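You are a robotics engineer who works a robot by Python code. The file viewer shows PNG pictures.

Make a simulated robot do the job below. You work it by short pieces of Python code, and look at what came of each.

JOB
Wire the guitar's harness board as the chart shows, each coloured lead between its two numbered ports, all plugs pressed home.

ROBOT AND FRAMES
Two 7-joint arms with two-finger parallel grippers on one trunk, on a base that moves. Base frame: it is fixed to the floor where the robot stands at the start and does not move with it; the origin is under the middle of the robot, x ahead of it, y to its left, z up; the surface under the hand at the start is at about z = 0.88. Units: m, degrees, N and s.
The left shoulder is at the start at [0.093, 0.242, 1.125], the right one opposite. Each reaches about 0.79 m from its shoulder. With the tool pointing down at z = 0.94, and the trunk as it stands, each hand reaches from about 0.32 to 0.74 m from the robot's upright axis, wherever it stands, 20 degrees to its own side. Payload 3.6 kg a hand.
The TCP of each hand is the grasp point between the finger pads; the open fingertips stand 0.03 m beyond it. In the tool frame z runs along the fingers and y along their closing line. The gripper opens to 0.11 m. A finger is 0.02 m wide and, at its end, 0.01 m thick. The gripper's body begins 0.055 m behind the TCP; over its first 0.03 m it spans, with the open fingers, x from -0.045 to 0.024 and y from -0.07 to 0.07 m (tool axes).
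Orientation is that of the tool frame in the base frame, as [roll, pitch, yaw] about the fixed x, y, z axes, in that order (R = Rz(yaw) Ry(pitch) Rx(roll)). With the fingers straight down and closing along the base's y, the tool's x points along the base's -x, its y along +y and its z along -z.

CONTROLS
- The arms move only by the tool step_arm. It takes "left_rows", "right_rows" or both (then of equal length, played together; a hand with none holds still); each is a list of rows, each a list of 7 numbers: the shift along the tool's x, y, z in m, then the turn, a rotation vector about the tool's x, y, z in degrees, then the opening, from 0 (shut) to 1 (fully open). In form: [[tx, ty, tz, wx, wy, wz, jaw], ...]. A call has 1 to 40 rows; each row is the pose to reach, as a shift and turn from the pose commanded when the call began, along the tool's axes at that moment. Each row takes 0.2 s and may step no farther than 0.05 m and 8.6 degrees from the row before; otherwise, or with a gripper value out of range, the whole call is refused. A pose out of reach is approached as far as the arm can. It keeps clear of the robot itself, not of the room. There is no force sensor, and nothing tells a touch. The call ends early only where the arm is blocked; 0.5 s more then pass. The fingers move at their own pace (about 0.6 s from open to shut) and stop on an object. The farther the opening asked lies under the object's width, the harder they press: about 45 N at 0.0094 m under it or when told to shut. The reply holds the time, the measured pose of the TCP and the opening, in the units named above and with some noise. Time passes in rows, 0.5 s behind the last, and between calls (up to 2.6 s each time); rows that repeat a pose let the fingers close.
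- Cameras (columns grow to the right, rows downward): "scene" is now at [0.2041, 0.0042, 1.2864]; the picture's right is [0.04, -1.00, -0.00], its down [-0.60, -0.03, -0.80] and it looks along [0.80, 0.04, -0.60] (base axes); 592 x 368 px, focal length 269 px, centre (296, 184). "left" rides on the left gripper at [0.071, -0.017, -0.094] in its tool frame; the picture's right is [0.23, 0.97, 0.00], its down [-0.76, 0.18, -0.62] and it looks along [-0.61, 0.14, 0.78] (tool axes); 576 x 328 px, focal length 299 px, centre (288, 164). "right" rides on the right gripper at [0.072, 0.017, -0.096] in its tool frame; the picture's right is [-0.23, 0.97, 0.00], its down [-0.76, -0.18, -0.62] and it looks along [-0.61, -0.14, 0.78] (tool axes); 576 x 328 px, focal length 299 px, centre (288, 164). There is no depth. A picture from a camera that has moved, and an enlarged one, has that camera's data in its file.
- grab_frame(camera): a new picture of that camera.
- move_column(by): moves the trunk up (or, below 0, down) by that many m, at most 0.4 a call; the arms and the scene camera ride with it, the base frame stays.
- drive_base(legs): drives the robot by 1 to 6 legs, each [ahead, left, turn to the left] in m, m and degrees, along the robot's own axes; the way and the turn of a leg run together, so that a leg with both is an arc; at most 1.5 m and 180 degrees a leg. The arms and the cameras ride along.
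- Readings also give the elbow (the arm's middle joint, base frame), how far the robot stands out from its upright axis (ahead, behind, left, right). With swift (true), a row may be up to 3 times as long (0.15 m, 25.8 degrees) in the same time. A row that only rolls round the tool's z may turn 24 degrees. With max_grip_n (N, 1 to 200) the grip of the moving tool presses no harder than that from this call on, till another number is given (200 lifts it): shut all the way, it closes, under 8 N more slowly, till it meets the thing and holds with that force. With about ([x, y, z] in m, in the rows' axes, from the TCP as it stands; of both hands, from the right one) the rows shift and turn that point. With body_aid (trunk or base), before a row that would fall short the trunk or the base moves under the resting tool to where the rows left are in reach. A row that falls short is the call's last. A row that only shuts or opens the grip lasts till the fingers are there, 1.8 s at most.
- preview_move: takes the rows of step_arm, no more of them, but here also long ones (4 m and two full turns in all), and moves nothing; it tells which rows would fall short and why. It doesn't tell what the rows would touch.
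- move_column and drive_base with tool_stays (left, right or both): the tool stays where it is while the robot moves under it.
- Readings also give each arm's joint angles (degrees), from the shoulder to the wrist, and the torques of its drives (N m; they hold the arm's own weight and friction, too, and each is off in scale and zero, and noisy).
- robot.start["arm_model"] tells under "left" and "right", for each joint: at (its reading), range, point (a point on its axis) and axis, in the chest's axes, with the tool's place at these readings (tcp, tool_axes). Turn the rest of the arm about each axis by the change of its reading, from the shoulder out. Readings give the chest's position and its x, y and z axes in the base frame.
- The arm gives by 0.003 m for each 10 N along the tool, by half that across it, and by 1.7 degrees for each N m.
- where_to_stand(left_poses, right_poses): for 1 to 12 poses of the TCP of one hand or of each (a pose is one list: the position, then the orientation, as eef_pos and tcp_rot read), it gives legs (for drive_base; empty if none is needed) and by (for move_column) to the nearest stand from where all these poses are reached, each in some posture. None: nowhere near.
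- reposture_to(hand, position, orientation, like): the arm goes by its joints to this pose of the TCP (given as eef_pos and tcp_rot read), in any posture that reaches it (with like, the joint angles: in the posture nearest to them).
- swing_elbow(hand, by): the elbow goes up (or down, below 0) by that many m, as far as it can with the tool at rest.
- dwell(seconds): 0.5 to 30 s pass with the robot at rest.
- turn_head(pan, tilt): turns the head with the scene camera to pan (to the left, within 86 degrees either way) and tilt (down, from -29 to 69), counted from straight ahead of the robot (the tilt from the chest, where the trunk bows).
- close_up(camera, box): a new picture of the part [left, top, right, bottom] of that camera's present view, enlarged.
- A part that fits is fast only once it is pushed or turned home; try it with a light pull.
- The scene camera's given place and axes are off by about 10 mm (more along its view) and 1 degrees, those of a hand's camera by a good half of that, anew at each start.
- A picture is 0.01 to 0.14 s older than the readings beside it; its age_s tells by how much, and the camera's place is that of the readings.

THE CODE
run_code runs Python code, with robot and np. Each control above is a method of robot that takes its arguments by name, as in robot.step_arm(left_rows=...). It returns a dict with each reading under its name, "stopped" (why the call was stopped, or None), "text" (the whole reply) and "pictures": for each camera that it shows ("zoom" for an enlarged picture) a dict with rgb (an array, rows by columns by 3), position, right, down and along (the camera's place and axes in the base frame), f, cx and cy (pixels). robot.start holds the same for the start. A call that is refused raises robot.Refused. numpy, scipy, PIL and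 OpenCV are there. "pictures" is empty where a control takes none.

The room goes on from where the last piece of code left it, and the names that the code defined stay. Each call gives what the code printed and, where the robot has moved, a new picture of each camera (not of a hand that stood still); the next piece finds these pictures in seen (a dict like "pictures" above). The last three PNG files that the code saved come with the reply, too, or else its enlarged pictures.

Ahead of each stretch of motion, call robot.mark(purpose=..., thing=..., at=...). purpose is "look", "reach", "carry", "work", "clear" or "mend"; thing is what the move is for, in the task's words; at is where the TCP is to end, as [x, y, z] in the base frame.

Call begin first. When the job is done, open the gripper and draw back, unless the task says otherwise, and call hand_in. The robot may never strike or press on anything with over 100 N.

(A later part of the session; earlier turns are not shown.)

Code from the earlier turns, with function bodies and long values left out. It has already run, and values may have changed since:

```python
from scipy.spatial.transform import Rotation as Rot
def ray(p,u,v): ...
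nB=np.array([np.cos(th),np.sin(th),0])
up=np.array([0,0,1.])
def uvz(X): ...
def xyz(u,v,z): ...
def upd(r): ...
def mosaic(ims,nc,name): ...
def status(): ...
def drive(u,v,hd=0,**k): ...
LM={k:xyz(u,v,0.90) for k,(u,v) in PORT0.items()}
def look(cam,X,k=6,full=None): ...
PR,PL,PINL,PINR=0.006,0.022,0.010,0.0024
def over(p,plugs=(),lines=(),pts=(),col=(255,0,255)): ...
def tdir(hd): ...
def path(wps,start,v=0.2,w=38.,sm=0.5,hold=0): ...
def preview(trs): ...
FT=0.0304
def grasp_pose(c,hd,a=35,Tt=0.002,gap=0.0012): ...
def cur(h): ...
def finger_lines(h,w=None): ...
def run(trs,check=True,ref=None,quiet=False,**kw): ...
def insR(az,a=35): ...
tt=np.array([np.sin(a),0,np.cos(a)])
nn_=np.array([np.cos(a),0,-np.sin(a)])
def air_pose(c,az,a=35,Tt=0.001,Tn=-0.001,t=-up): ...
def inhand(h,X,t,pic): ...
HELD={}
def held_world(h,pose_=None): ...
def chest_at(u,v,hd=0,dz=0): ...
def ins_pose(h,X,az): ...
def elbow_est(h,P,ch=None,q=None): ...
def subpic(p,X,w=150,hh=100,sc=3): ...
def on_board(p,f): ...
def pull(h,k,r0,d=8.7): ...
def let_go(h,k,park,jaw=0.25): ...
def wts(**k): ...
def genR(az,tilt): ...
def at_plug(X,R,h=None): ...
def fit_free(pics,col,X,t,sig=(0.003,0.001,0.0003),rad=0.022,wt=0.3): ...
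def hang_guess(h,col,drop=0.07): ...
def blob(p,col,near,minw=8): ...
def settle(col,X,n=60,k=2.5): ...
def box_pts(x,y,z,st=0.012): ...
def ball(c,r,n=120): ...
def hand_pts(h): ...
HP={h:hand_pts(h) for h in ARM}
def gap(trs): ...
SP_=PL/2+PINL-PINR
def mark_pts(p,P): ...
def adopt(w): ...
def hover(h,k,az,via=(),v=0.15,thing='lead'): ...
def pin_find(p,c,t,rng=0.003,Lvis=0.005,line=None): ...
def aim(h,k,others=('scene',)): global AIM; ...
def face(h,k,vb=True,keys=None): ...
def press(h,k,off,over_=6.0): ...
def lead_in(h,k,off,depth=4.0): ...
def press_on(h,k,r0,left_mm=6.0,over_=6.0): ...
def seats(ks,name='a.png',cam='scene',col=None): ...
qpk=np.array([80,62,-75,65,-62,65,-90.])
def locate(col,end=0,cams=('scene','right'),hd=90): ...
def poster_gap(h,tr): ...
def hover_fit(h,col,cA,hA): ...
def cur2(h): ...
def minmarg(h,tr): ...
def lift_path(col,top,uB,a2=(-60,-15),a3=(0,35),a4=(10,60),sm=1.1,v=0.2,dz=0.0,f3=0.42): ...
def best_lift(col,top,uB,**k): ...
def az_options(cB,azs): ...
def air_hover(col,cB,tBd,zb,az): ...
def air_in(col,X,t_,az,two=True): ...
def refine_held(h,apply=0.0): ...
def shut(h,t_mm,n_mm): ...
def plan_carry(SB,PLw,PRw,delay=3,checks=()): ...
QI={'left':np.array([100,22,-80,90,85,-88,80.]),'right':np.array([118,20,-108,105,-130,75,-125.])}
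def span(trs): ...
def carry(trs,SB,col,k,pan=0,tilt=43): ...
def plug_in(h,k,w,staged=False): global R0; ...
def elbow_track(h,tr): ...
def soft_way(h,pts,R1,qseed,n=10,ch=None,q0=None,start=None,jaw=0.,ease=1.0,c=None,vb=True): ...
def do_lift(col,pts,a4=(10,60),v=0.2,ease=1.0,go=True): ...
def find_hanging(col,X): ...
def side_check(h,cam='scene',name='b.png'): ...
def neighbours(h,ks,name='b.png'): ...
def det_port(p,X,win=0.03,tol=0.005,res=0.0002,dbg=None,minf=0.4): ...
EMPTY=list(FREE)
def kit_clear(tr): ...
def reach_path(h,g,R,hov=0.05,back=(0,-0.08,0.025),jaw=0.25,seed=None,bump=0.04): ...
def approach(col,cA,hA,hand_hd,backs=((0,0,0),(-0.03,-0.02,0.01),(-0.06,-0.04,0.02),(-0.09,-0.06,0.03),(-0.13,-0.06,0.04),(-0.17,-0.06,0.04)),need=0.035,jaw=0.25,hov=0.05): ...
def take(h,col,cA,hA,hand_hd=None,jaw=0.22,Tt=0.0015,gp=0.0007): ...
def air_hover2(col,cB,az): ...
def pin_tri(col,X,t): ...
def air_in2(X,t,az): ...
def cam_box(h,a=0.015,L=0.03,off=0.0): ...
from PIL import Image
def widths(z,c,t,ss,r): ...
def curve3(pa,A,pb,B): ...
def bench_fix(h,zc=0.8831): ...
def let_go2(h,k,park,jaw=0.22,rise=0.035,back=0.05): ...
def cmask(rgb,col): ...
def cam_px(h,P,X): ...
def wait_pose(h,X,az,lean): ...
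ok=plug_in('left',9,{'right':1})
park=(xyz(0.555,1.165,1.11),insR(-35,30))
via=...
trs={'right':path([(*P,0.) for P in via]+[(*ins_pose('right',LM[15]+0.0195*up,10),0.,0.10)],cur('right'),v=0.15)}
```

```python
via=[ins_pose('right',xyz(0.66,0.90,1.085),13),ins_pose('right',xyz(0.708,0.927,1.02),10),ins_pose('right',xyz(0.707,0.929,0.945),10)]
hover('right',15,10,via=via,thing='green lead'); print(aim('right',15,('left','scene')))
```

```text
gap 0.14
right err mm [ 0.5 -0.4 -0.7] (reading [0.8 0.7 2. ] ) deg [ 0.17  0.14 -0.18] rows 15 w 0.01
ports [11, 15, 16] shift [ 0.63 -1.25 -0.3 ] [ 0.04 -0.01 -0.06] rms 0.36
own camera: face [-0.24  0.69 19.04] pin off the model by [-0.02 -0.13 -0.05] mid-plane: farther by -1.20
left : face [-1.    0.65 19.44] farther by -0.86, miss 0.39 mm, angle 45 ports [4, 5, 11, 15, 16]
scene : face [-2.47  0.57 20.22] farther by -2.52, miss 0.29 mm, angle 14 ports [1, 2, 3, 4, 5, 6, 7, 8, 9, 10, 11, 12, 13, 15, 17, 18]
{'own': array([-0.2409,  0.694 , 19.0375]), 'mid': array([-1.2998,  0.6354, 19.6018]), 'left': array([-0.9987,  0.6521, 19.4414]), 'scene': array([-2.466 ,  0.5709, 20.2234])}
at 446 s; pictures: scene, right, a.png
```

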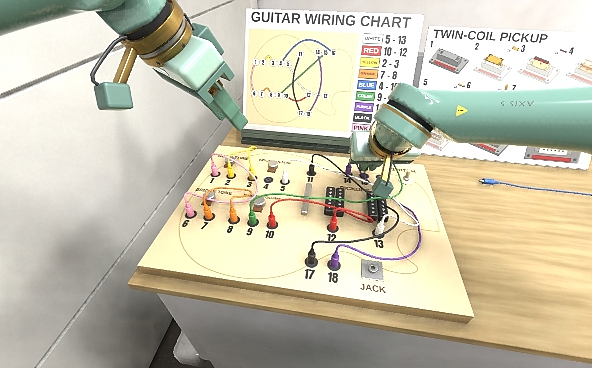

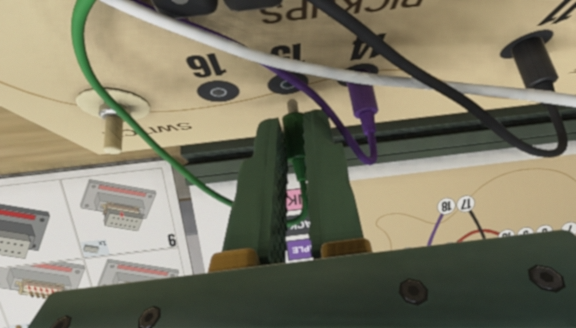

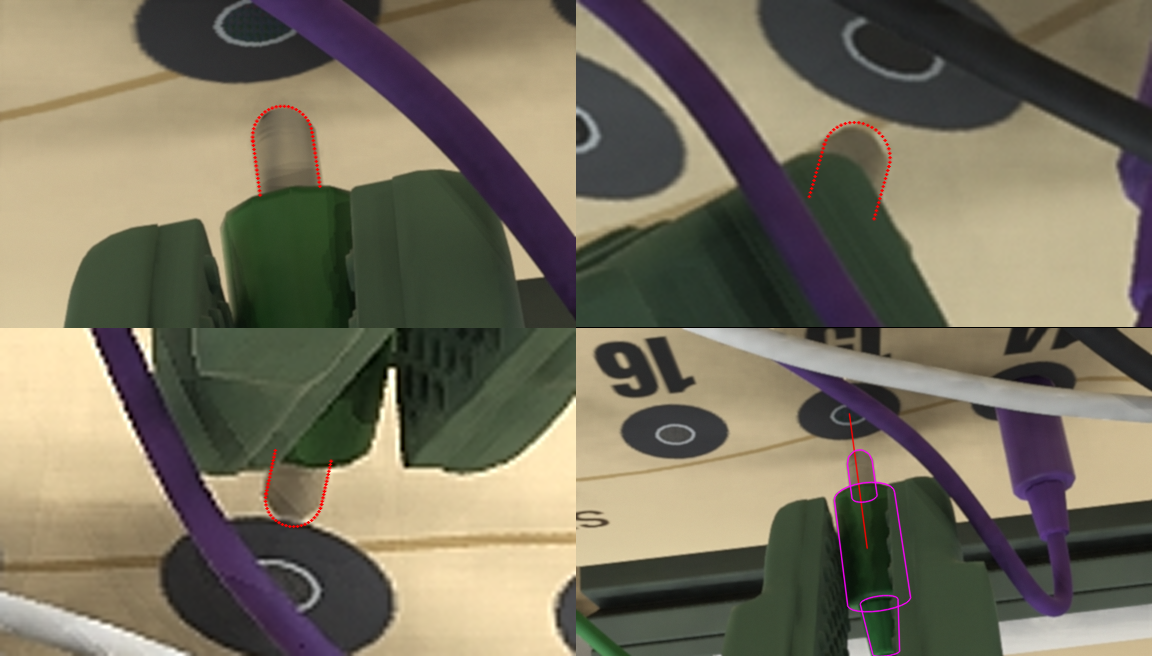

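```python
ok=plug_in('right',15,{'left':0.7,'mid':0.3},staged=False); print(ok)
```

```text
held t,n,y [-2.16 -3.1  -0.15]
offset [-1.09  0.65 19.49]
pressed: face [-0.19  0.04  0.14] force [ -1.7   0.8 -10.5] w 0.01
pulled: face [-0.09  0.01  0.2 ] force [-2.2 -2.2  7.8]
True
at 449 s; pictures: scene, right, a.png
```

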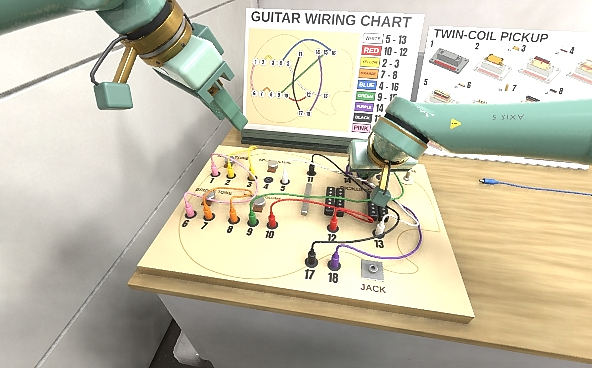

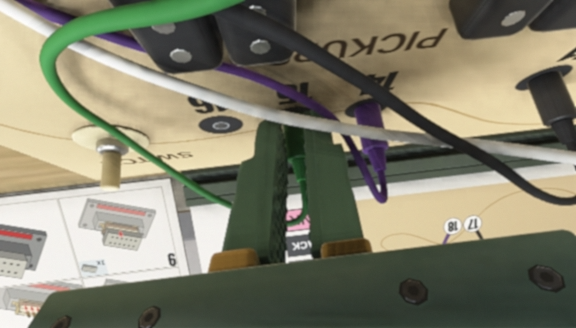

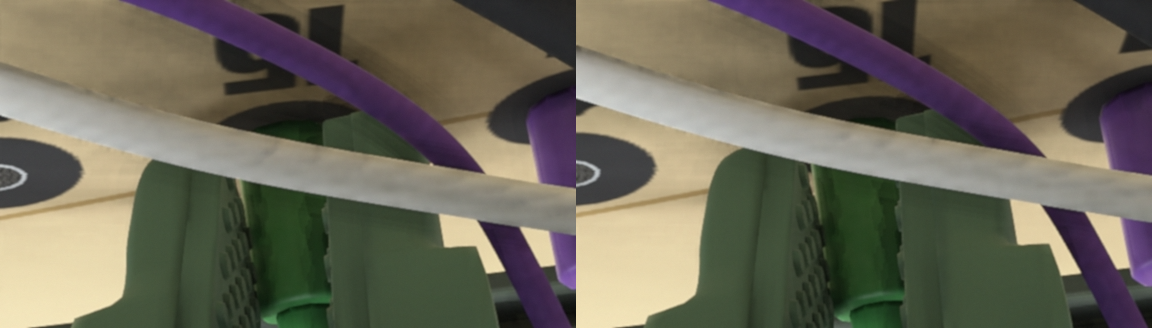

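```python
EMPTY.remove(15); let_go2('right',15,(xyz(0.56,0.83,1.11),insR(18,36)),jaw=0.22,rise=0.02); seats([14,15,9],'b.png')
X=xyz(0.68,0.90,0.94)
zs=look('scene',X,5); zr=look('right',X,2.5); zl=look('left',X,3.5); z4=look('scene',LM[4]+0.02*up,5)
L=[np.array([LM[16],LM[16]+0.055*up]),np.array([LM[4],LM[4]+0.055*up])]
mosaic([over(zs,[],L),over(zr,[],L),over(zl,[],L),over(z4,[],L)],2,'a.png')
```

```text
right err mm [-0.2  1.3 -0.2] (reading [-1.3 -0.1  1.5] ) deg [-0.1  -0.21  0.28] rows 10 w 0.0246
at 453 s; pictures: scene, right, b.png, a.png
```

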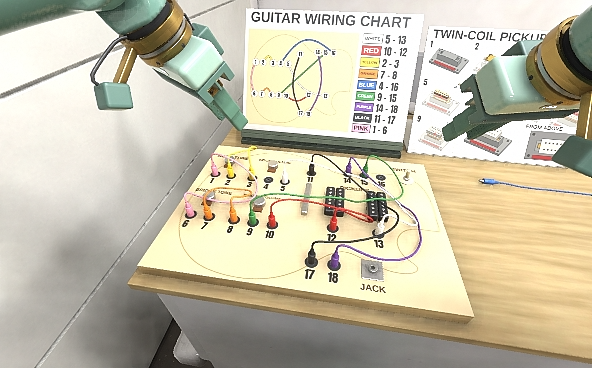

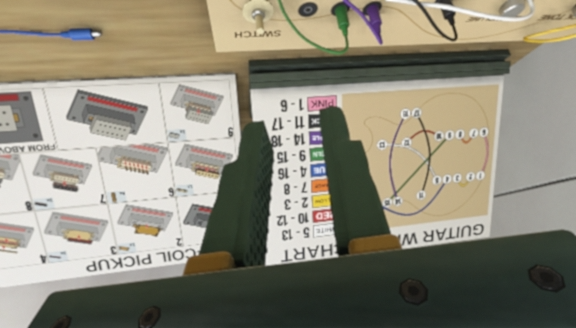

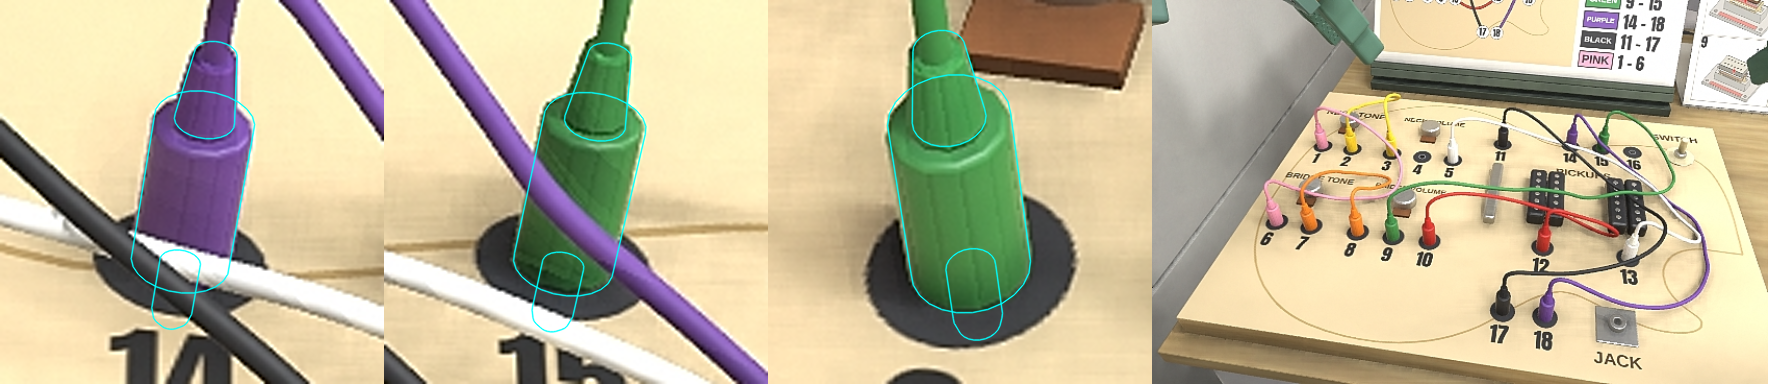

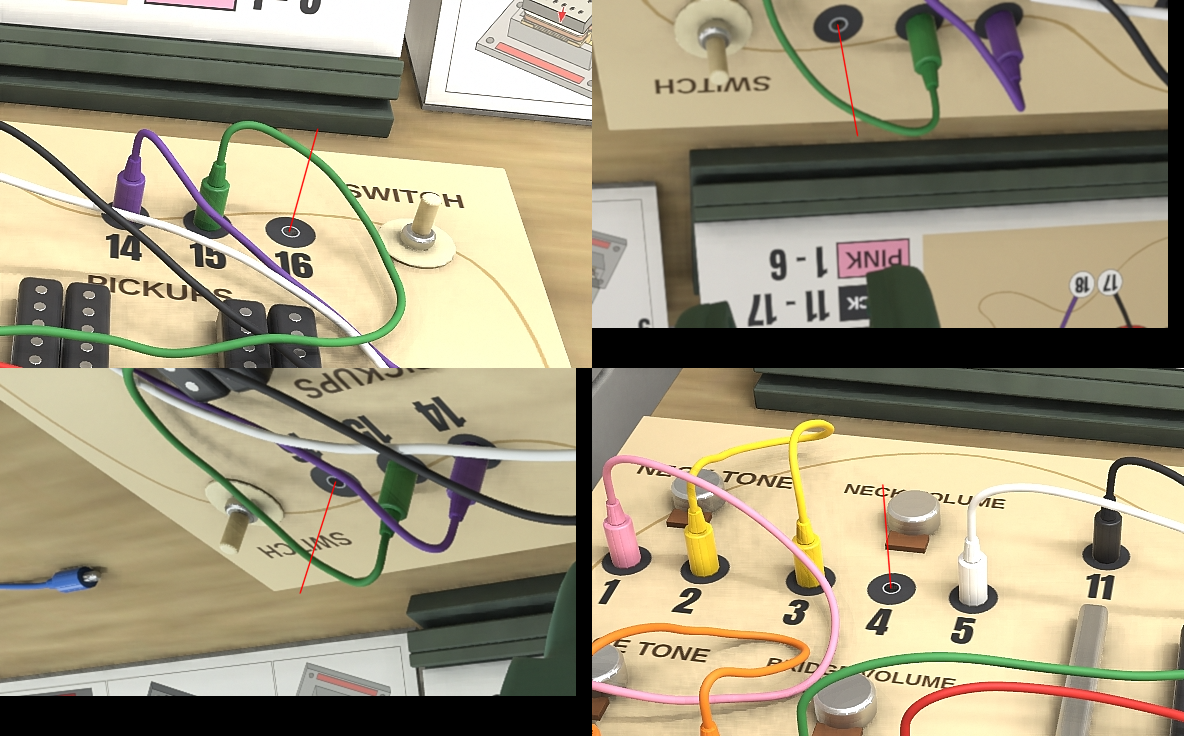

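```python
print(elbow_est('right',grasp_pose(xyz(0.75,0.647,0.8831),90,gap=0.0007),chest_at(0.11,0.56,16),qpk))
robot.mark(purpose='reach',thing='blue lead, left plug',at=list(xyz(0.75,0.625,0.90)))
drive(0.11,0.56,16); upd(robot.turn_head(pan=-12,tilt=34)); status()
o=locate('blue'); cA,hA=o[0]
```

```text
(array([ 82.,  39., -79.,  76., -74.,  54., -72.]), 62, np.float64(0.0), array([0.55, 0.26, 1.04]))
t 456.6 base uv [0.1136 0.5584] hd 16.4 out [0.601, 0.281, 0.473, 0.557] chest [0.1845 0.5806 1.1278] pitch 11.9
  left [0.6253 0.8175 1.108 ] z [ 0.44 -0.23 -0.87] w 0.0353 q [117.1, 37.0, -82.9, 98.6, 121.2, -90.6, 47.3] elbow [0.33 1.05 1.2 ]
  right [0.6712 0.4857 1.1109] z [ 0.54  0.25 -0.81] w 0.0246 q [139.9, 57.1, -106.2, 122.1, -119.6, 86.0, -147.1] elbow [0.49 0.16 1.24]
scene [0.7488 0.646  0.8825] 89.3
at 457 s; pictures: scene, right, left, a.png
```

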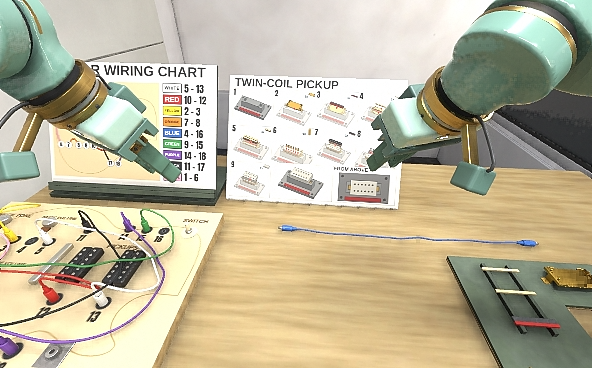

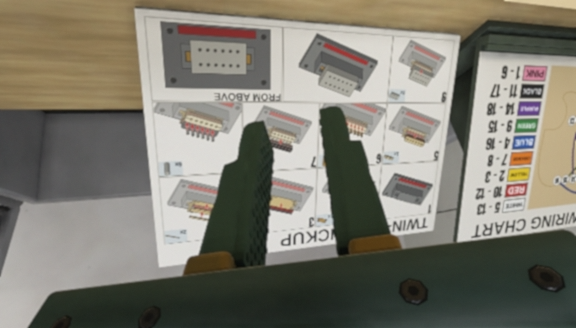

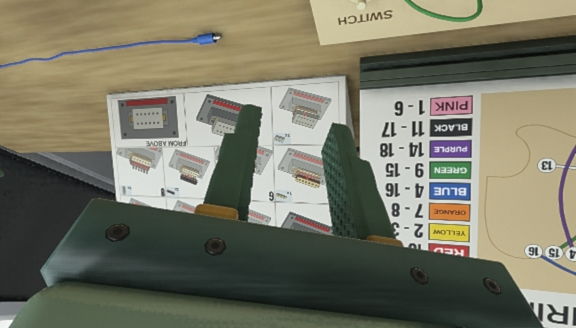

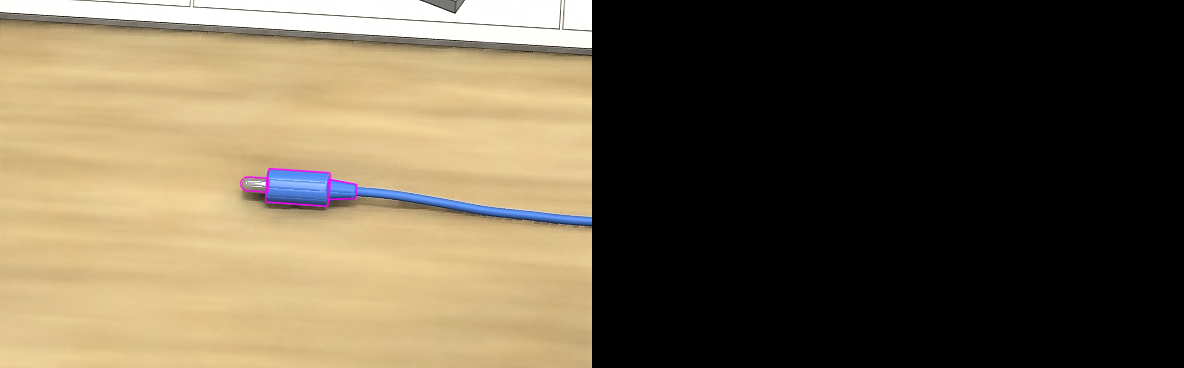

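```python
res=approach('blue',cA,hA,88,jaw=0.23); print(res)
```

```text
pick posture (array([ 82.,  40., -80.,  80., -76.,  50., -66.]), 63, np.float64(0.0), array([0.55, 0.25, 1.04])) poster at the end 0.057
(0, 0, 0) 20 poster 0.057 lowest 0.928 over the kit 9
hands 0.15
right err mm [-0.   2.3  0.9] (reading [ 0.2 -1.1  0.9] ) deg [-0.29 -0.1   0.28] rows 20 w 0.0253
[0.7481 0.6483 0.8825] 89.95207005252313
(array([0.9138, 0.3806, 0.8825]), np.float64(89.95207005252313))
at 461 s; pictures: scene, right, a.png
```

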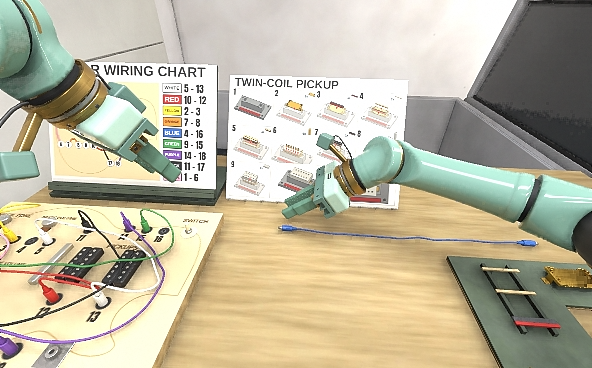

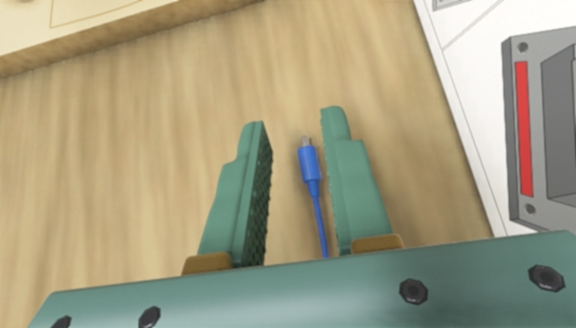

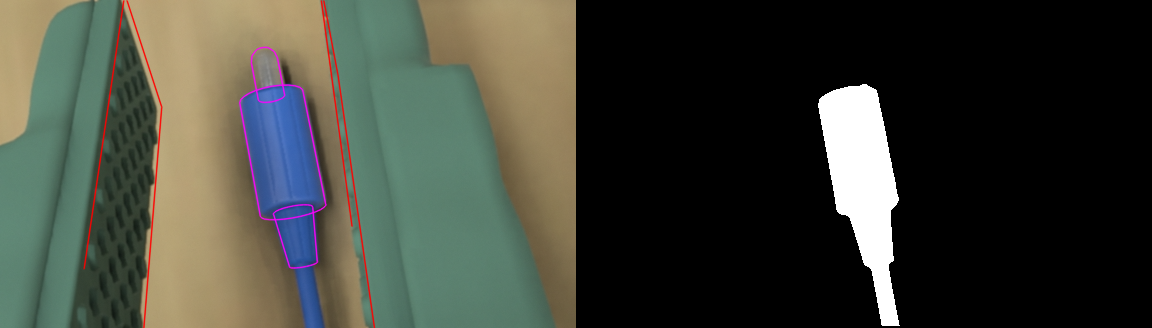

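```python
cA,hA=res; take('right','blue',cA,hA,hand_hd=89,jaw=0.22,Tt=0.0015); bench_fix('right')
pts=[xyz(0.74,0.63,1.10),xyz(0.69,0.64,1.33),xyz(0.635,0.645,1.375)]
do_lift('blue',pts,(10,64),go=False)
```

```text
right err mm [ 0.5 -1.7  1.5] (reading [-0.2 -1.5  1. ] ) deg [-0.1   0.05 -0.13] rows 7 w 0.0104
force [-0.7 -1.8 -1.5]
by bench height [-1.38 -4.03 -0.71] by mid-plane [-3.92  0.71 -0.13]
by scene [-2.18 -2.54 -0.52] miss 0.5
top q [ 151.   27.  -81.   97. -132.  103. -148.] 19 0.0
26 margin 19 every row is in reach poster 0.034 hands 0.14 elbow v 0.24
at 463 s; pictures: scene, right, a.png, b.png
```

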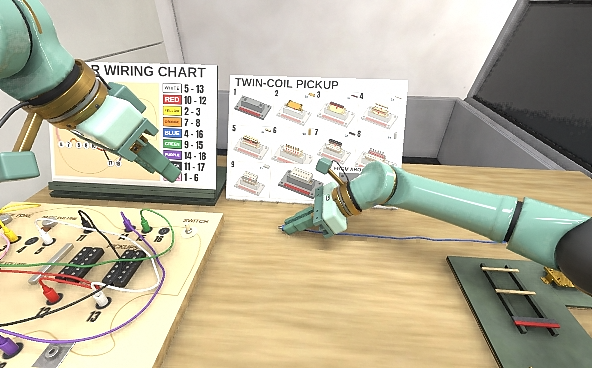

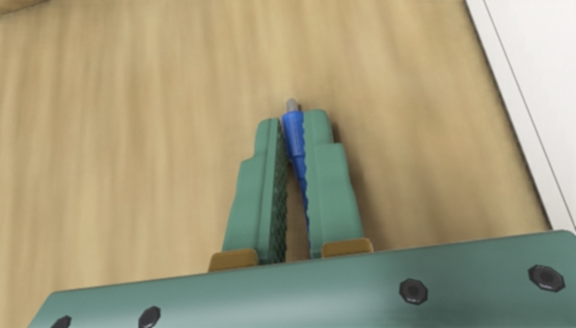

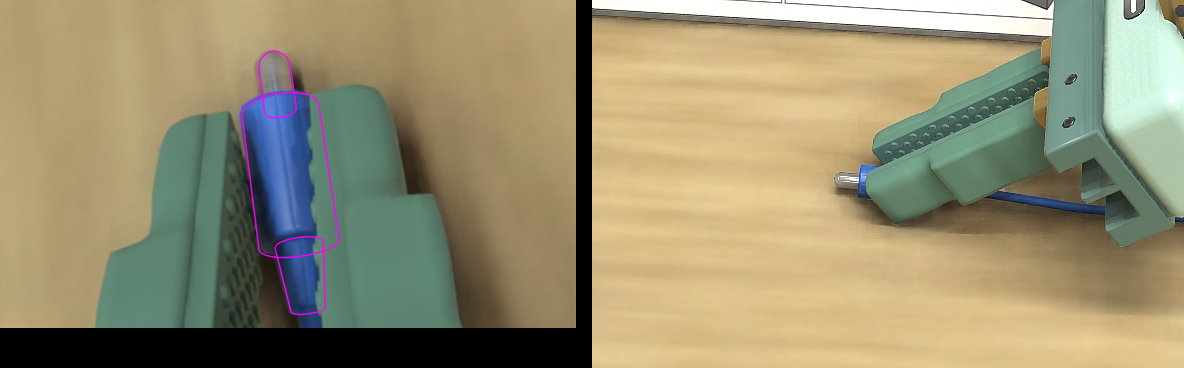

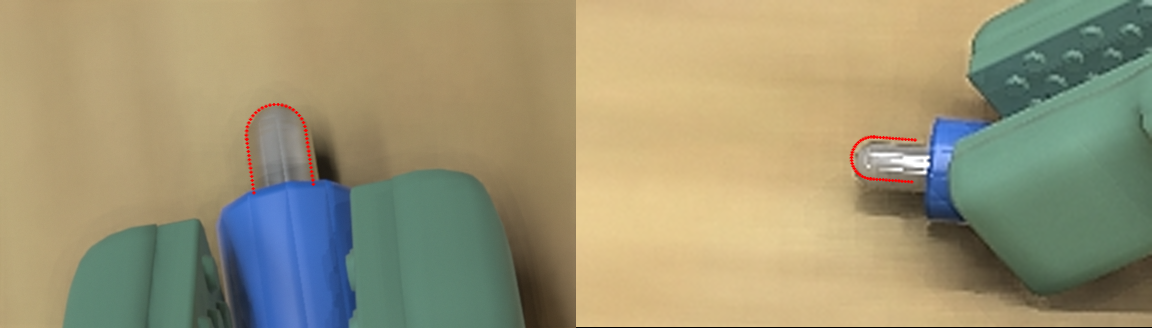

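```python
res=do_lift('blue',pts,(10,64)); status(); print(res and (uvz(res[0]),res[1]))
if res: cB,tBd,zb=res; az_options(cB,[-40])
```

```text
top q [ 151.   27.  -81.   97. -132.  103. -148.] 19 0.0
26 margin 19 every row is in reach poster 0.034 hands 0.14 elbow v 0.24
right err mm [-0.4 -0.5 -1.6] (reading [-1.3 -0.5 -1.4] ) deg [-0.27 -0.06 -0.03] rows 26 w 0.0103
29 [[484. 474. 464. 455. 447. 440. 434. 428. 423. 419. 415. 411. 408. 404. 401. 398. 395. 393. 391. 388. 386. 384. 383. 381. 380. 379. 379. 379. 379.]
 [202. 204. 206. 208. 209. 210. 211. 211. 212. 212. 212. 213. 213. 213. 214. 214. 214. 214. 214. 215. 215. 215. 215. 215. 215. 215. 215. 215. 215.]]
hanging: by size [0.661  0.5955 0.9215] by lead length [0.6287 0.5956 0.9563] [-0.0795 -0.0481 -0.9957]
t 468.5 base uv [0.1136 0.5584] hd 16.4 out [0.601, 0.281, 0.474, 0.421] chest [0.1842 0.581  1.1266] pitch 12.0
  left [0.6252 0.8176 1.1082] z [ 0.44 -0.23 -0.87] w 0.0353 q [117.4, 37.0, -82.8, 98.6, 121.4, -90.8, 47.4] elbow [0.34 1.05 1.2 ]
  right [0.6063 0.6317 1.3838] z [ 0.8   0.4  -0.44] w 0.0103 q [158.8, 27.6, -91.1, 97.6, -121.2, 93.2, -142.7] elbow [0.45 0.29 1.36]
(array([0.6384, 0.5956, 0.9458]), array([-0.0906, -0.0207, -0.9957]))
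-40 (array([ 96.,  12., -84., 100.,  89., -79.,  57.]), 35, np.float64(0.0), array([0.42, 0.94, 1.1 ])) gap 0.15 0.16 ok
at 474 s; pictures: scene, right, a.png
```

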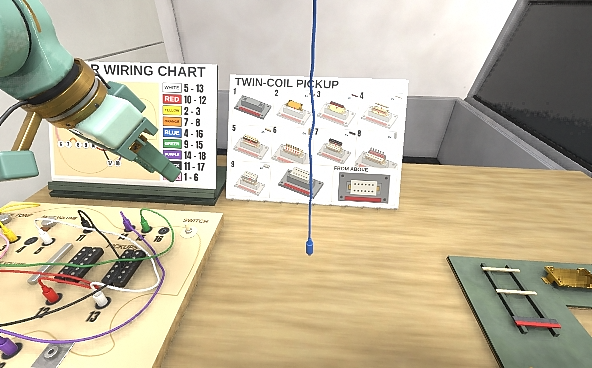

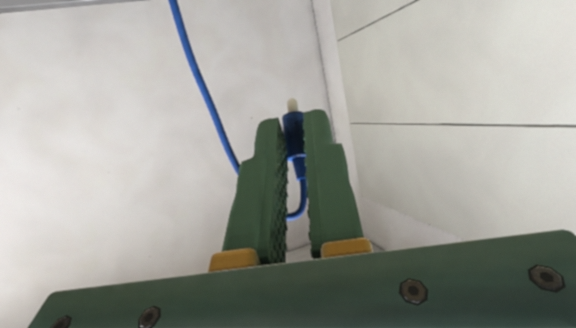

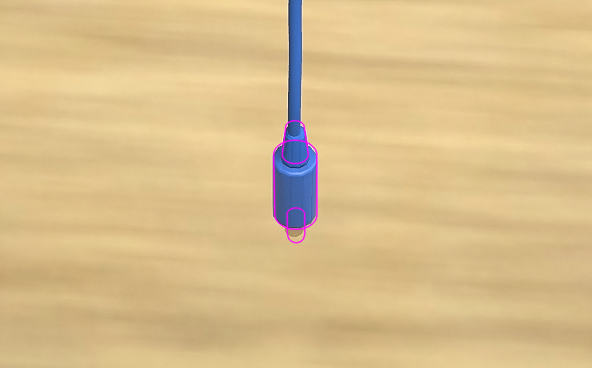

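```python
cB=xyz(0.6275,0.5965,0.958); tBd=-up; azB=-42; air_hover2('blue',cB,azB); cB,tBd=pin_tri('blue',cB,tBd); print(uvz(tBd))
```

```text
gap 0.15 (array([ 98.,  13., -83., 102.,  91., -79.,  56.]), 36, np.float64(0.0), array([0.42, 0.95, 1.1 ]))
left err mm [-0.4 -2.5  1.4] (reading [-1.2 -2.   1.2] ) deg [ 0.21  0.16 -0.19] rows 9 w 0.0416
pin triangulated: plug at [0.6279 0.6019 0.9579] miss mm 0.2
[-0.0901 -0.0367 -0.9953]
at 476 s; pictures: scene, left, a.png
```

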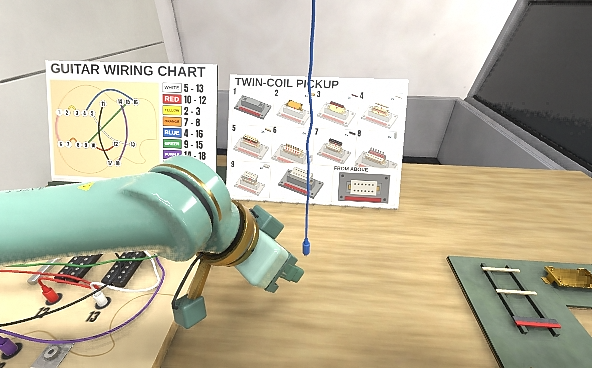

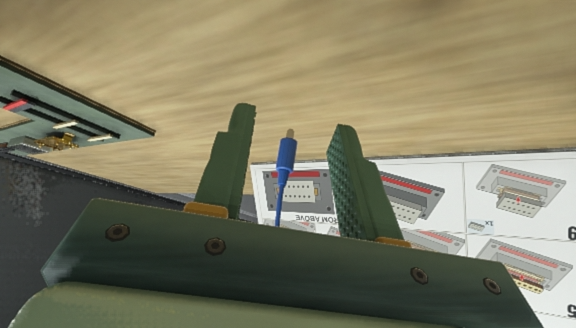

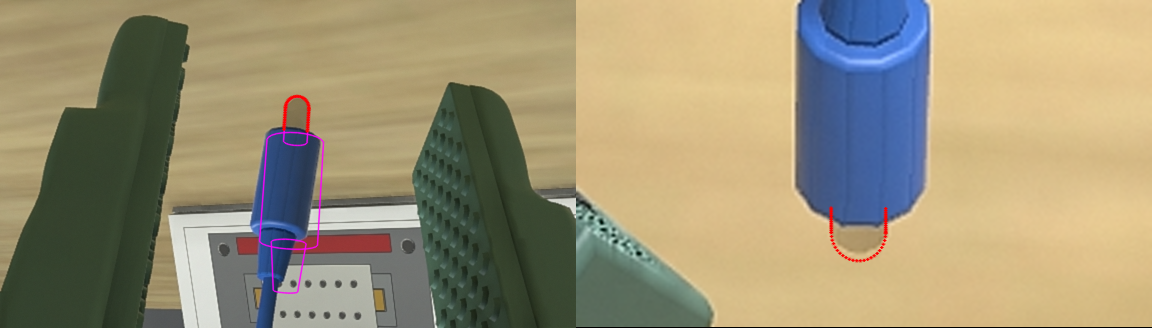

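```python
zs=look('scene',cB,6); zl=look('left',cB,3.2)
c_,t_=fit_free([zs,zl],'blue',cB,-up,wt=0.2); print(uvz(c_),uvz(t_),'along az',np.degrees(np.arcsin(t_@tdir(azB))),'side',np.degrees(np.arcsin(t_@tdir(azB+90))))
sp=subpic(zs,c_+t_*0.004,192,122,3)
mosaic([over(zl,[(c_,t_)]),over(sp,[(c_,t_)])],2,'a.png')
```

```text
[0.6265 0.6008 0.9575] [ 0.0804 -0.042  -0.9959] along az 5.042742185770145 side 1.2932244621425766
at 476 s; pictures: a.png
```

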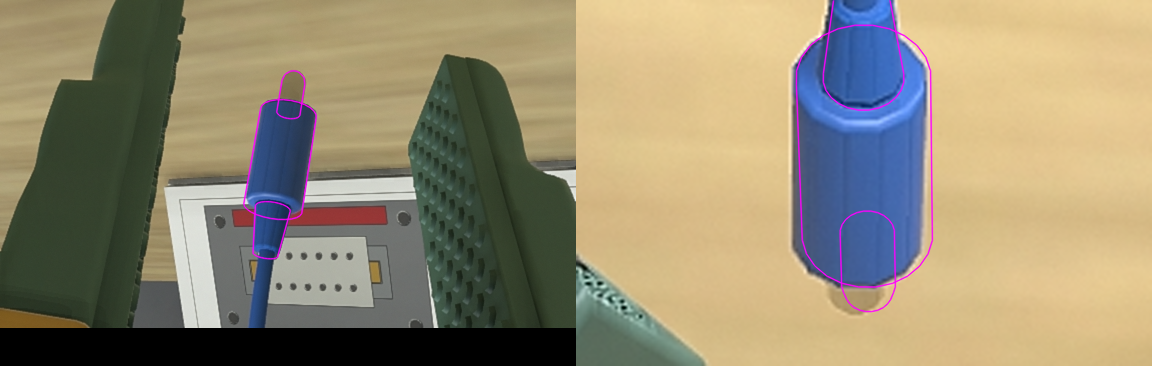

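```python
tB=xyz(0.06,-0.028,-1)-xyz(0,0,0); tB/=np.linalg.norm(tB); tB=tB-(tB@tdir(azB+90))*tdir(azB+90); tB/=np.linalg.norm(tB); print(uvz(tB))
X=c_+xyz(-0.0005,0.0007,0.0003)
g,R=air_pose(X,azB,Tt=0.0015,Tn=0.0,t=tB); run({'left':path([(g,R,0.27)],cur('left'),v=0.1)})
pre=look('left',X,3.2); px,P=pin_find(pre,X,tB,0.007); o,d=ray(pre,*px); X2=o+d*((X+tB*SP_-o)@d)-tB*SP_; hc=inhand('left',X2,tB,pre)
mosaic([over(pre,[(X2,tB)],finger_lines('left')),over(look('scene',X,6),[(X2,tB)],finger_lines('left'))],2,'a.png'); d=hc[0]-[0,0,FT]; tn=(d@tt*1e3,d@nn_*1e3); print(tn)
```

```text
[-0.7672  1.     -0.6412]
left err mm [-0.   0.2 -0.3] (reading [-0.5 -0.2  0.9] ) deg [ 0.01 -0.27  0.22] rows 11 w 0.0305
left plug centre from fingertip t,n,y mm [1.7 2.5 0.9] a 35.3 side -0.1
(np.float64(1.6927928575635474), np.float64(2.534688846386318))
at 479 s; pictures: scene, left, a.png
```

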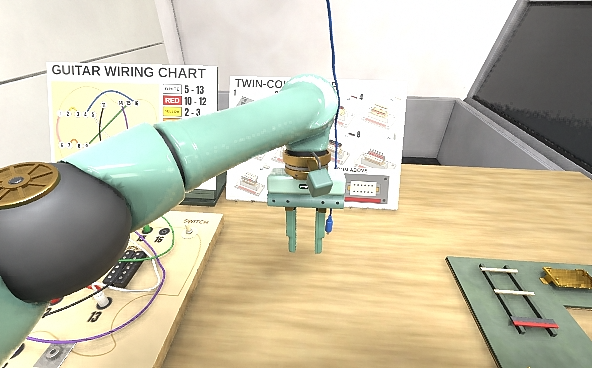

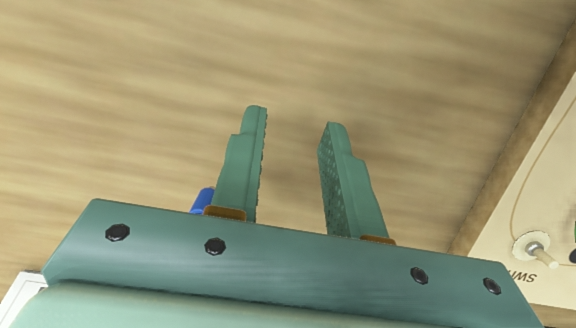

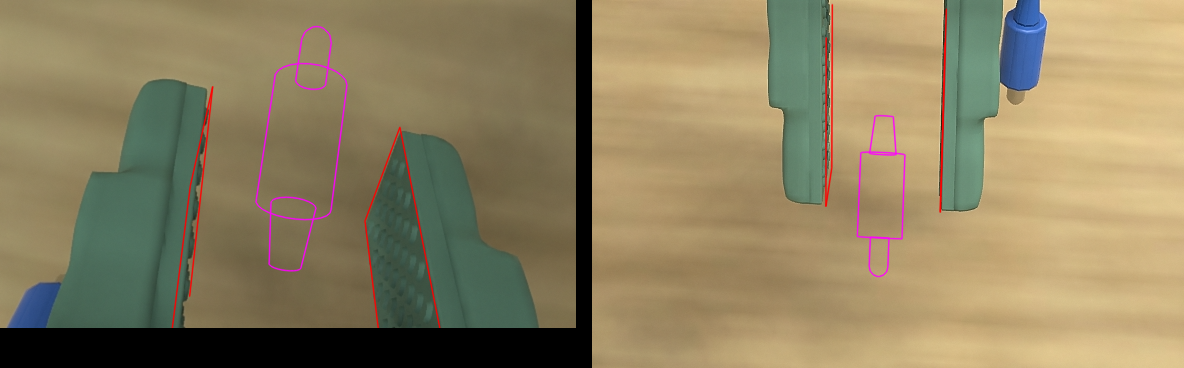

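```python
status()
print(xyz(0.06,-0.028,-1),xyz(0,0,0),azB,tdir(azB+90),tB,up,uvz(up),uvz(tdir(0)),uvz(LM[4]))
```

```text
t 478.7 base uv [ 0.1136 -0.0972] hd 16.4 out [0.614, 0.281, 0.31, 0.422] chest [ 0.1834 -0.8755  1.1298] pitch 11.8
  left [ 0.6318 -1.1281  0.9866] z [-0.26  0.82 -0.97] w 0.0305 q [109.3, -19.2, -95.2, 37.7, 155.9, -126.1, 85.8] elbow [ 0.44 -1.1   1.16]
  right [ 0.6065 -1.3636  1.3834] z [ 0.8  -0.34 -0.44] w 0.0103 q [158.3, 27.8, -91.2, 98.2, -121.5, 92.9, -142.1] elbow [ 0.46 -1.23  1.37]
[ 0.0775 -0.0251 -0.982 ] [0. 0. 0.] -42 [ 0.0898 -0.0437 -0.4765] [-0.734   0.2239 -0.6412] [0. 0. 1.] [ 0.     -0.6412  1.    ] [ 1.     -0.7672  0.    ] [ 0.65   -1.0961  0.9   ]
at 479 s; pictures: none, as the robot has not moved
```

```python
tB=np.cross(up,nB); print(uvz(LM[4]),uvz(c_)); status()
g,R=air_pose(c_,azB,Tt=0.002,Tn=0.0); hv=g-0.06*tdir(azB)
tr=path([(hv,R,0.38)],cur('left'),v=0.1); print(len(tr),gap({'left':tr}).min(),preview({'left':tr}),min((HP['left']@t_[1].T+t_[0])[:,2].min() for t_ in tr))
print(np.array([uvz(p+R_[:,2]*FT) for p,R_,_ in tr]).round(3))
```

```text
[0.65   1.1337 0.9   ] [0.6265 0.6008 0.9575]
t 478.7 base uv [0.1136 0.5584] hd 16.4 out [0.614, 0.281, 0.31, 0.422] chest [0.1834 0.5806 1.1298] pitch 11.8
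  left [0.6318 0.6025 0.9866] z [-0.26 -0.03 -0.97] w 0.0305 q [109.3, -19.2, -95.2, 37.7, 155.9, -126.1, 85.8] elbow [0.44 0.78 1.16]
  right [0.6065 0.6319 1.3834] z [ 0.8   0.4  -0.44] w 0.0103 q [158.3, 27.8, -91.2, 98.2, -121.5, 92.9, -142.1] elbow [0.46 0.28 1.37]
11 0.12 every row is in reach 0.9482637057846302
[[0.624 0.603 0.956]
 [0.621 0.606 0.955]
 [0.617 0.611 0.954]
 [0.612 0.616 0.954]
 [0.607 0.621 0.953]
 [0.602 0.625 0.953]
 [0.597 0.63  0.953]
 [0.592 0.634 0.954]
 [0.587 0.638 0.955]
 [0.583 0.64  0.955]
 [0.582 0.641 0.955]]
at 480 s; pictures: scene
```

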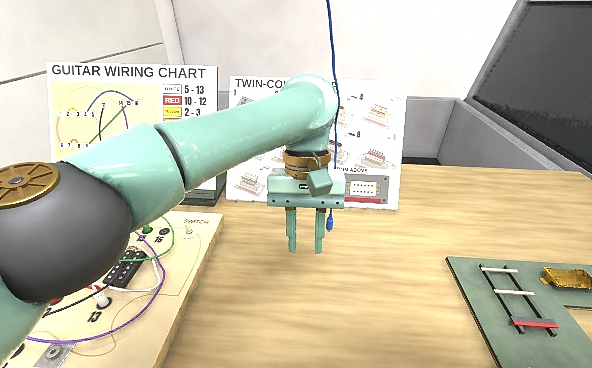

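```python
robot.mark(purpose='mend',thing='blue lead, free plug',at=list(hv))
run({'left':tr}); z_,b_=settle('blue',c_); status()
zs=look('scene',c_,6); zl=look('left',c_,3.2); mosaic([over(zl,[(c_,-up)]),over(zs,[(c_,-up)])],2,'a.png')
```

```text
left err mm [0.4 1.4 0.1] (reading [-0.  -0.4  2. ] ) deg [-0.24  0.31  0.03] rows 11 w 0.0413
13 [[310. 307. 306. 304. 303. 301. 300. 299. 298. 298. 298. 298. 298.]
 [167. 168. 170. 171. 172. 173. 174. 174. 175. 175. 175. 175. 175.]]
t 483.1 base uv [0.1136 0.5584] hd 16.4 out [0.529, 0.281, 0.397, 0.421] chest [0.1839 0.5816 1.1265] pitch 11.9
  left [0.569  0.6522 0.9824] z [ 0.43 -0.38 -0.82] w 0.0413 q [90.1, 22.3, -74.7, 116.7, 91.8, -89.8, 60.7] elbow [0.39 0.99 1.07]
  right [0.6065 0.6319 1.3835] z [ 0.8   0.4  -0.44] w 0.0103 q [158.7, 27.7, -91.1, 97.8, -121.3, 93.1, -142.5] elbow [0.46 0.29 1.37]
at 485 s; pictures: scene, left, a.png
```

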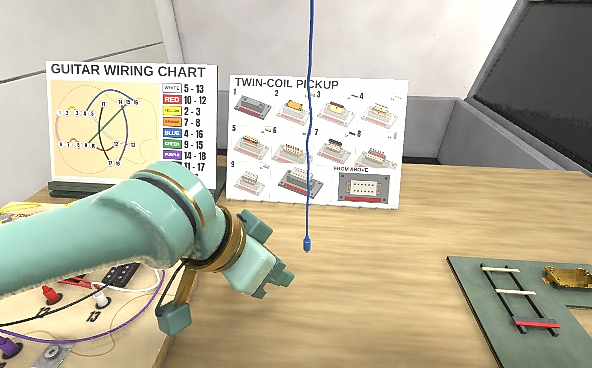

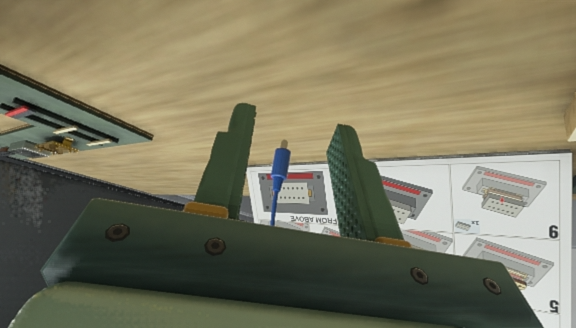

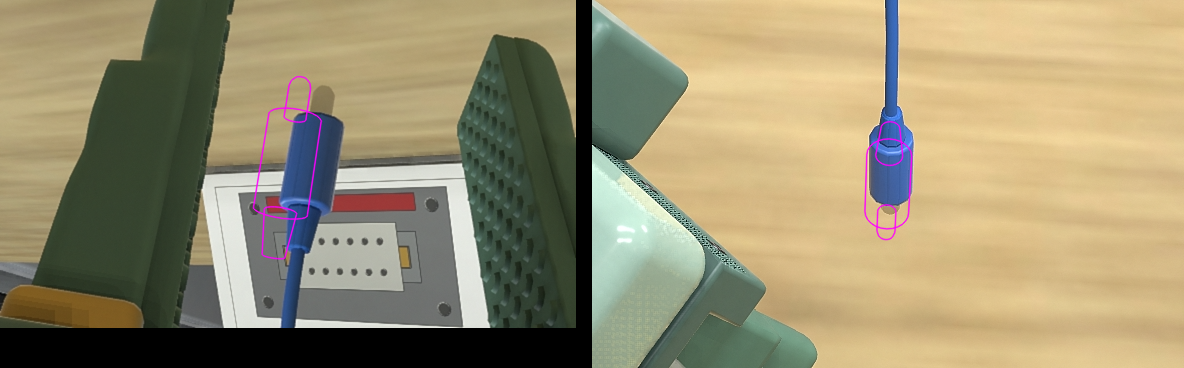

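```python
cN=c_+xyz(0.007,-0.001,0); tN=-up
for i in range(2):
    zs=look('scene',cN,6); zl=look('left',cN,3.2)
    cN,tN=fit_free([zs,zl],'blue',cN,-up,wt=0.2); print(uvz(cN),uvz(tN),'along az',np.degrees(np.arcsin(tN@tdir(azB))).round(1),'side',np.degrees(np.arcsin(tN@tdir(azB+90))).round(1))
sp=subpic(zs,cN+tN*0.004,192,122,3)
mosaic([over(zl,[(cN,tN)]),over(sp,[(cN,tN)])],2,'a.png')
c2,t2=held_world('right'); Image.fromarray(over(look('right',c2,3.2),[(c2,t2)])).save('b.png')
```

```text
[0.6373 0.5999 0.9544] [ 0.0953 -0.0414 -0.9946] along az 5.7 side 1.9
[0.6371 0.5999 0.9545] [ 0.086  -0.0398 -0.9955] along az 5.2 side 1.6
at 485 s; pictures: a.png, b.png
```

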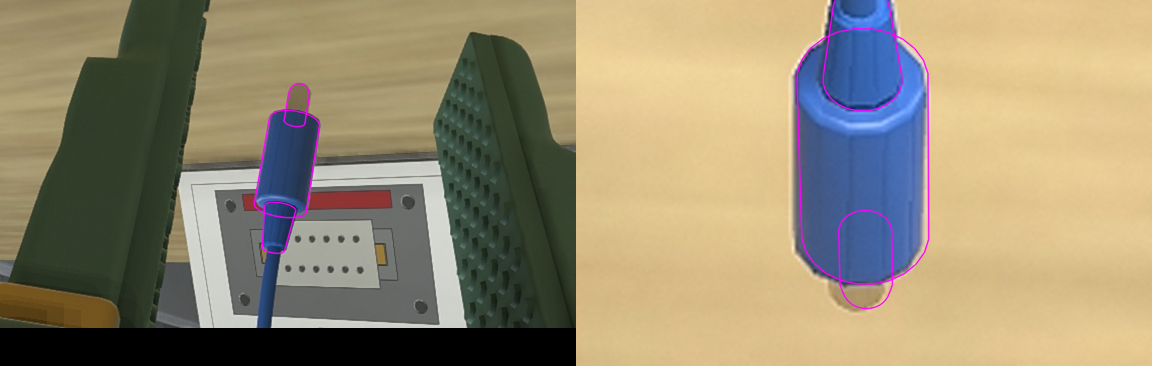

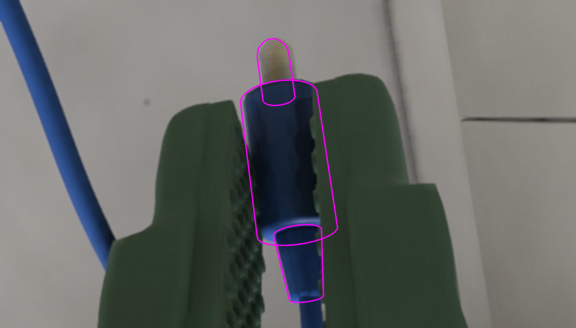

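```python
tP=-up*np.cos(np.radians(3.7))+tdir(azB)*np.sin(np.radians(3.7)); XP=cN+xyz(-0.0004,0.0005,0.0003)
g,R=air_pose(XP,azB,Tt=0.0015,Tn=0.0,t=tP); s=cur('left')
turn=np.degrees(Rot.from_matrix(R@s[1].T).magnitude()); print('turn',turn,'shift',uvz(g-s[0]))
assert turn<6 and np.linalg.norm(g-s[0])<0.085
robot.mark(purpose='reach',thing='blue lead, free plug',at=list(g))
run({'left':path([(g,R,0.27)],s,v=0.1)})
pre=look('left',XP,3.2); px,P=pin_find(pre,XP,tP,0.007); o,d=ray(pre,*px); X2=o+d*((XP+tP*SP_-o)@d)-tP*SP_; hc=inhand('left',X2,tP,pre)
mosaic([over(pre,[(X2,tP)],finger_lines('left')),over(look('scene',XP,6),[(X2,tP)],finger_lines('left'))],2,'a.png'); d=hc[0]-[0,0,FT]; tn=(d@tt*1e3,d@nn_*1e3); print(tn)
```

```text
turn 4.040034353923098 shift [ 0.0534 -0.041  -0.0034]
left err mm [-0.8  0.7  0.5] (reading [-0.8 -1.2  1.4] ) deg [ 0.11 -0.02 -0.08] rows 6 w 0.0303
left plug centre from fingertip t,n,y mm [0.4 0.3 2.8] a 35.0 side 0.1
(np.float64(0.40876011825566616), np.float64(0.2554806236152902))
at 487 s; pictures: scene, left, a.png
```

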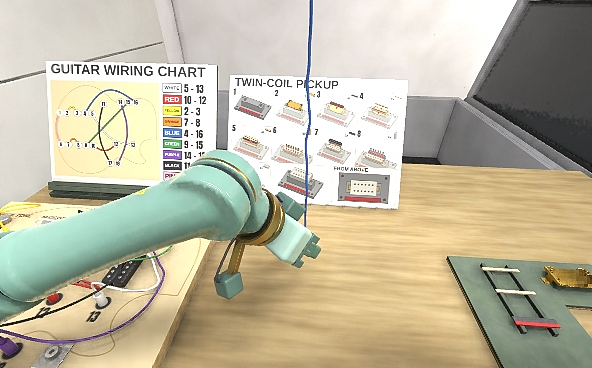

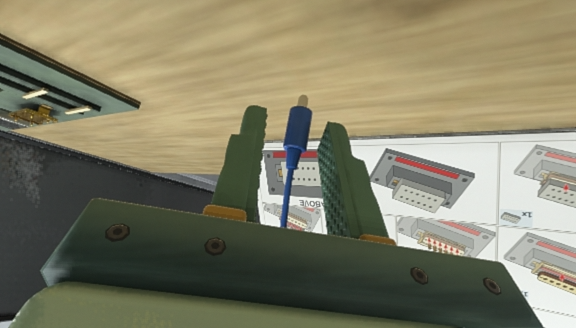

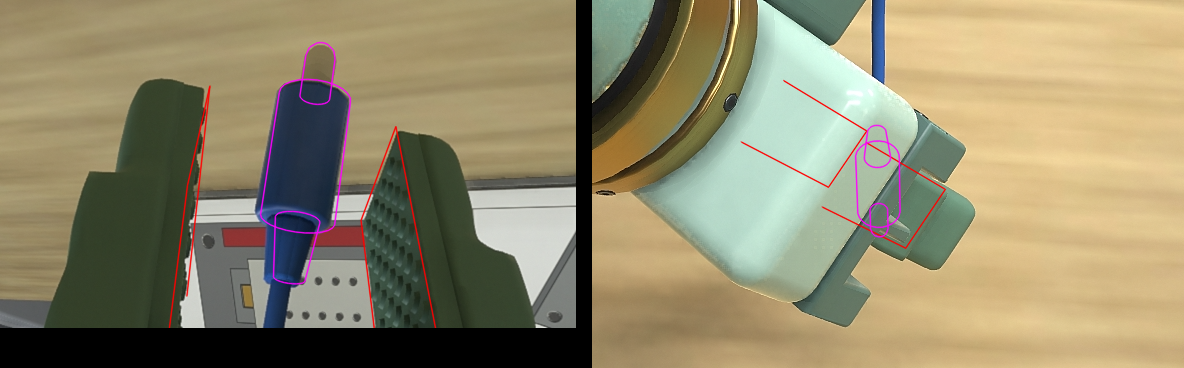

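```python
shut('left',*tn); a=refine_held('left',0.5); b=refine_held('right',0.4)
c,t=held_world('left'); c2,t2=held_world('right')
mosaic([a,b,over(look('left',c,3.2),[(c,t)]),over(look('right',c2,3.2),[(c2,t2)])],2,'a.png')
SB=(0.025,0.98,7)
PRw=wait_pose('right',xyz(0.56,0.835,1.09),24,30); print(cam_px('right',PRw,LM[4]+0.012*up))
trs=plan_carry(SB,ins_pose('left',LM[4]+0.17*up+xyz(-0.01,0,0),-6),PRw,delay=1,checks=[('left',ins_pose('left',LM[4],-2)),('right',ins_pose('right',LM[16],8))])
print(span(trs)); print(poster_gap('left',trs['left']).min(),poster_gap('right',trs['right']).min(), kit_clear(trs['right']),minmarg('left',trs['left']),minmarg('right',trs['right']))
```

```text
w 0.0101
left mid-plane asks -2.2 mm farther; held t,n,y [-0.05  1.32  0.25]
right mid-plane asks -0.2 mm farther; held t,n,y [-1.32 -3.97 -0.14]
(array([489.,  32.]), np.float64(0.37))
left (array([ 111.,   26.,  -77.,   92.,  103., -104.,   86.]), 49, np.float64(0.0), array([0.36, 1.38, 1.17]))
right (array([ 140.,   56., -101.,  119., -111.,   91., -160.]), 12, np.float64(0.0), array([0.33, 0.53, 1.24]))
left (array([ 90.,  25., -80.,  95.,  77., -93.,  89.]), 48, np.float64(0.0), array([0.36, 1.38, 1.07]))
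right (array([ 114.,   34., -113.,   97., -135.,   68., -126.]), 29, np.float64(0.0), array([0.43, 0.63, 1.17]))
now at [0.6792 0.8092 1.1058] [0.6489 0.4922 1.1264]
[0.16 0.16 0.15 0.12 0.11 0.11 0.11 0.12 0.14 0.16 0.18 0.18 0.18] every row is in reach
[0.415 0.398 0.368 0.331 0.298 0.274 0.261 0.261 0.272 0.287 0.3   0.306 0.309]
0.119 0.249 9 37.361763636834375 11.162859102739247
at 488 s; pictures: scene, left, a.png
```

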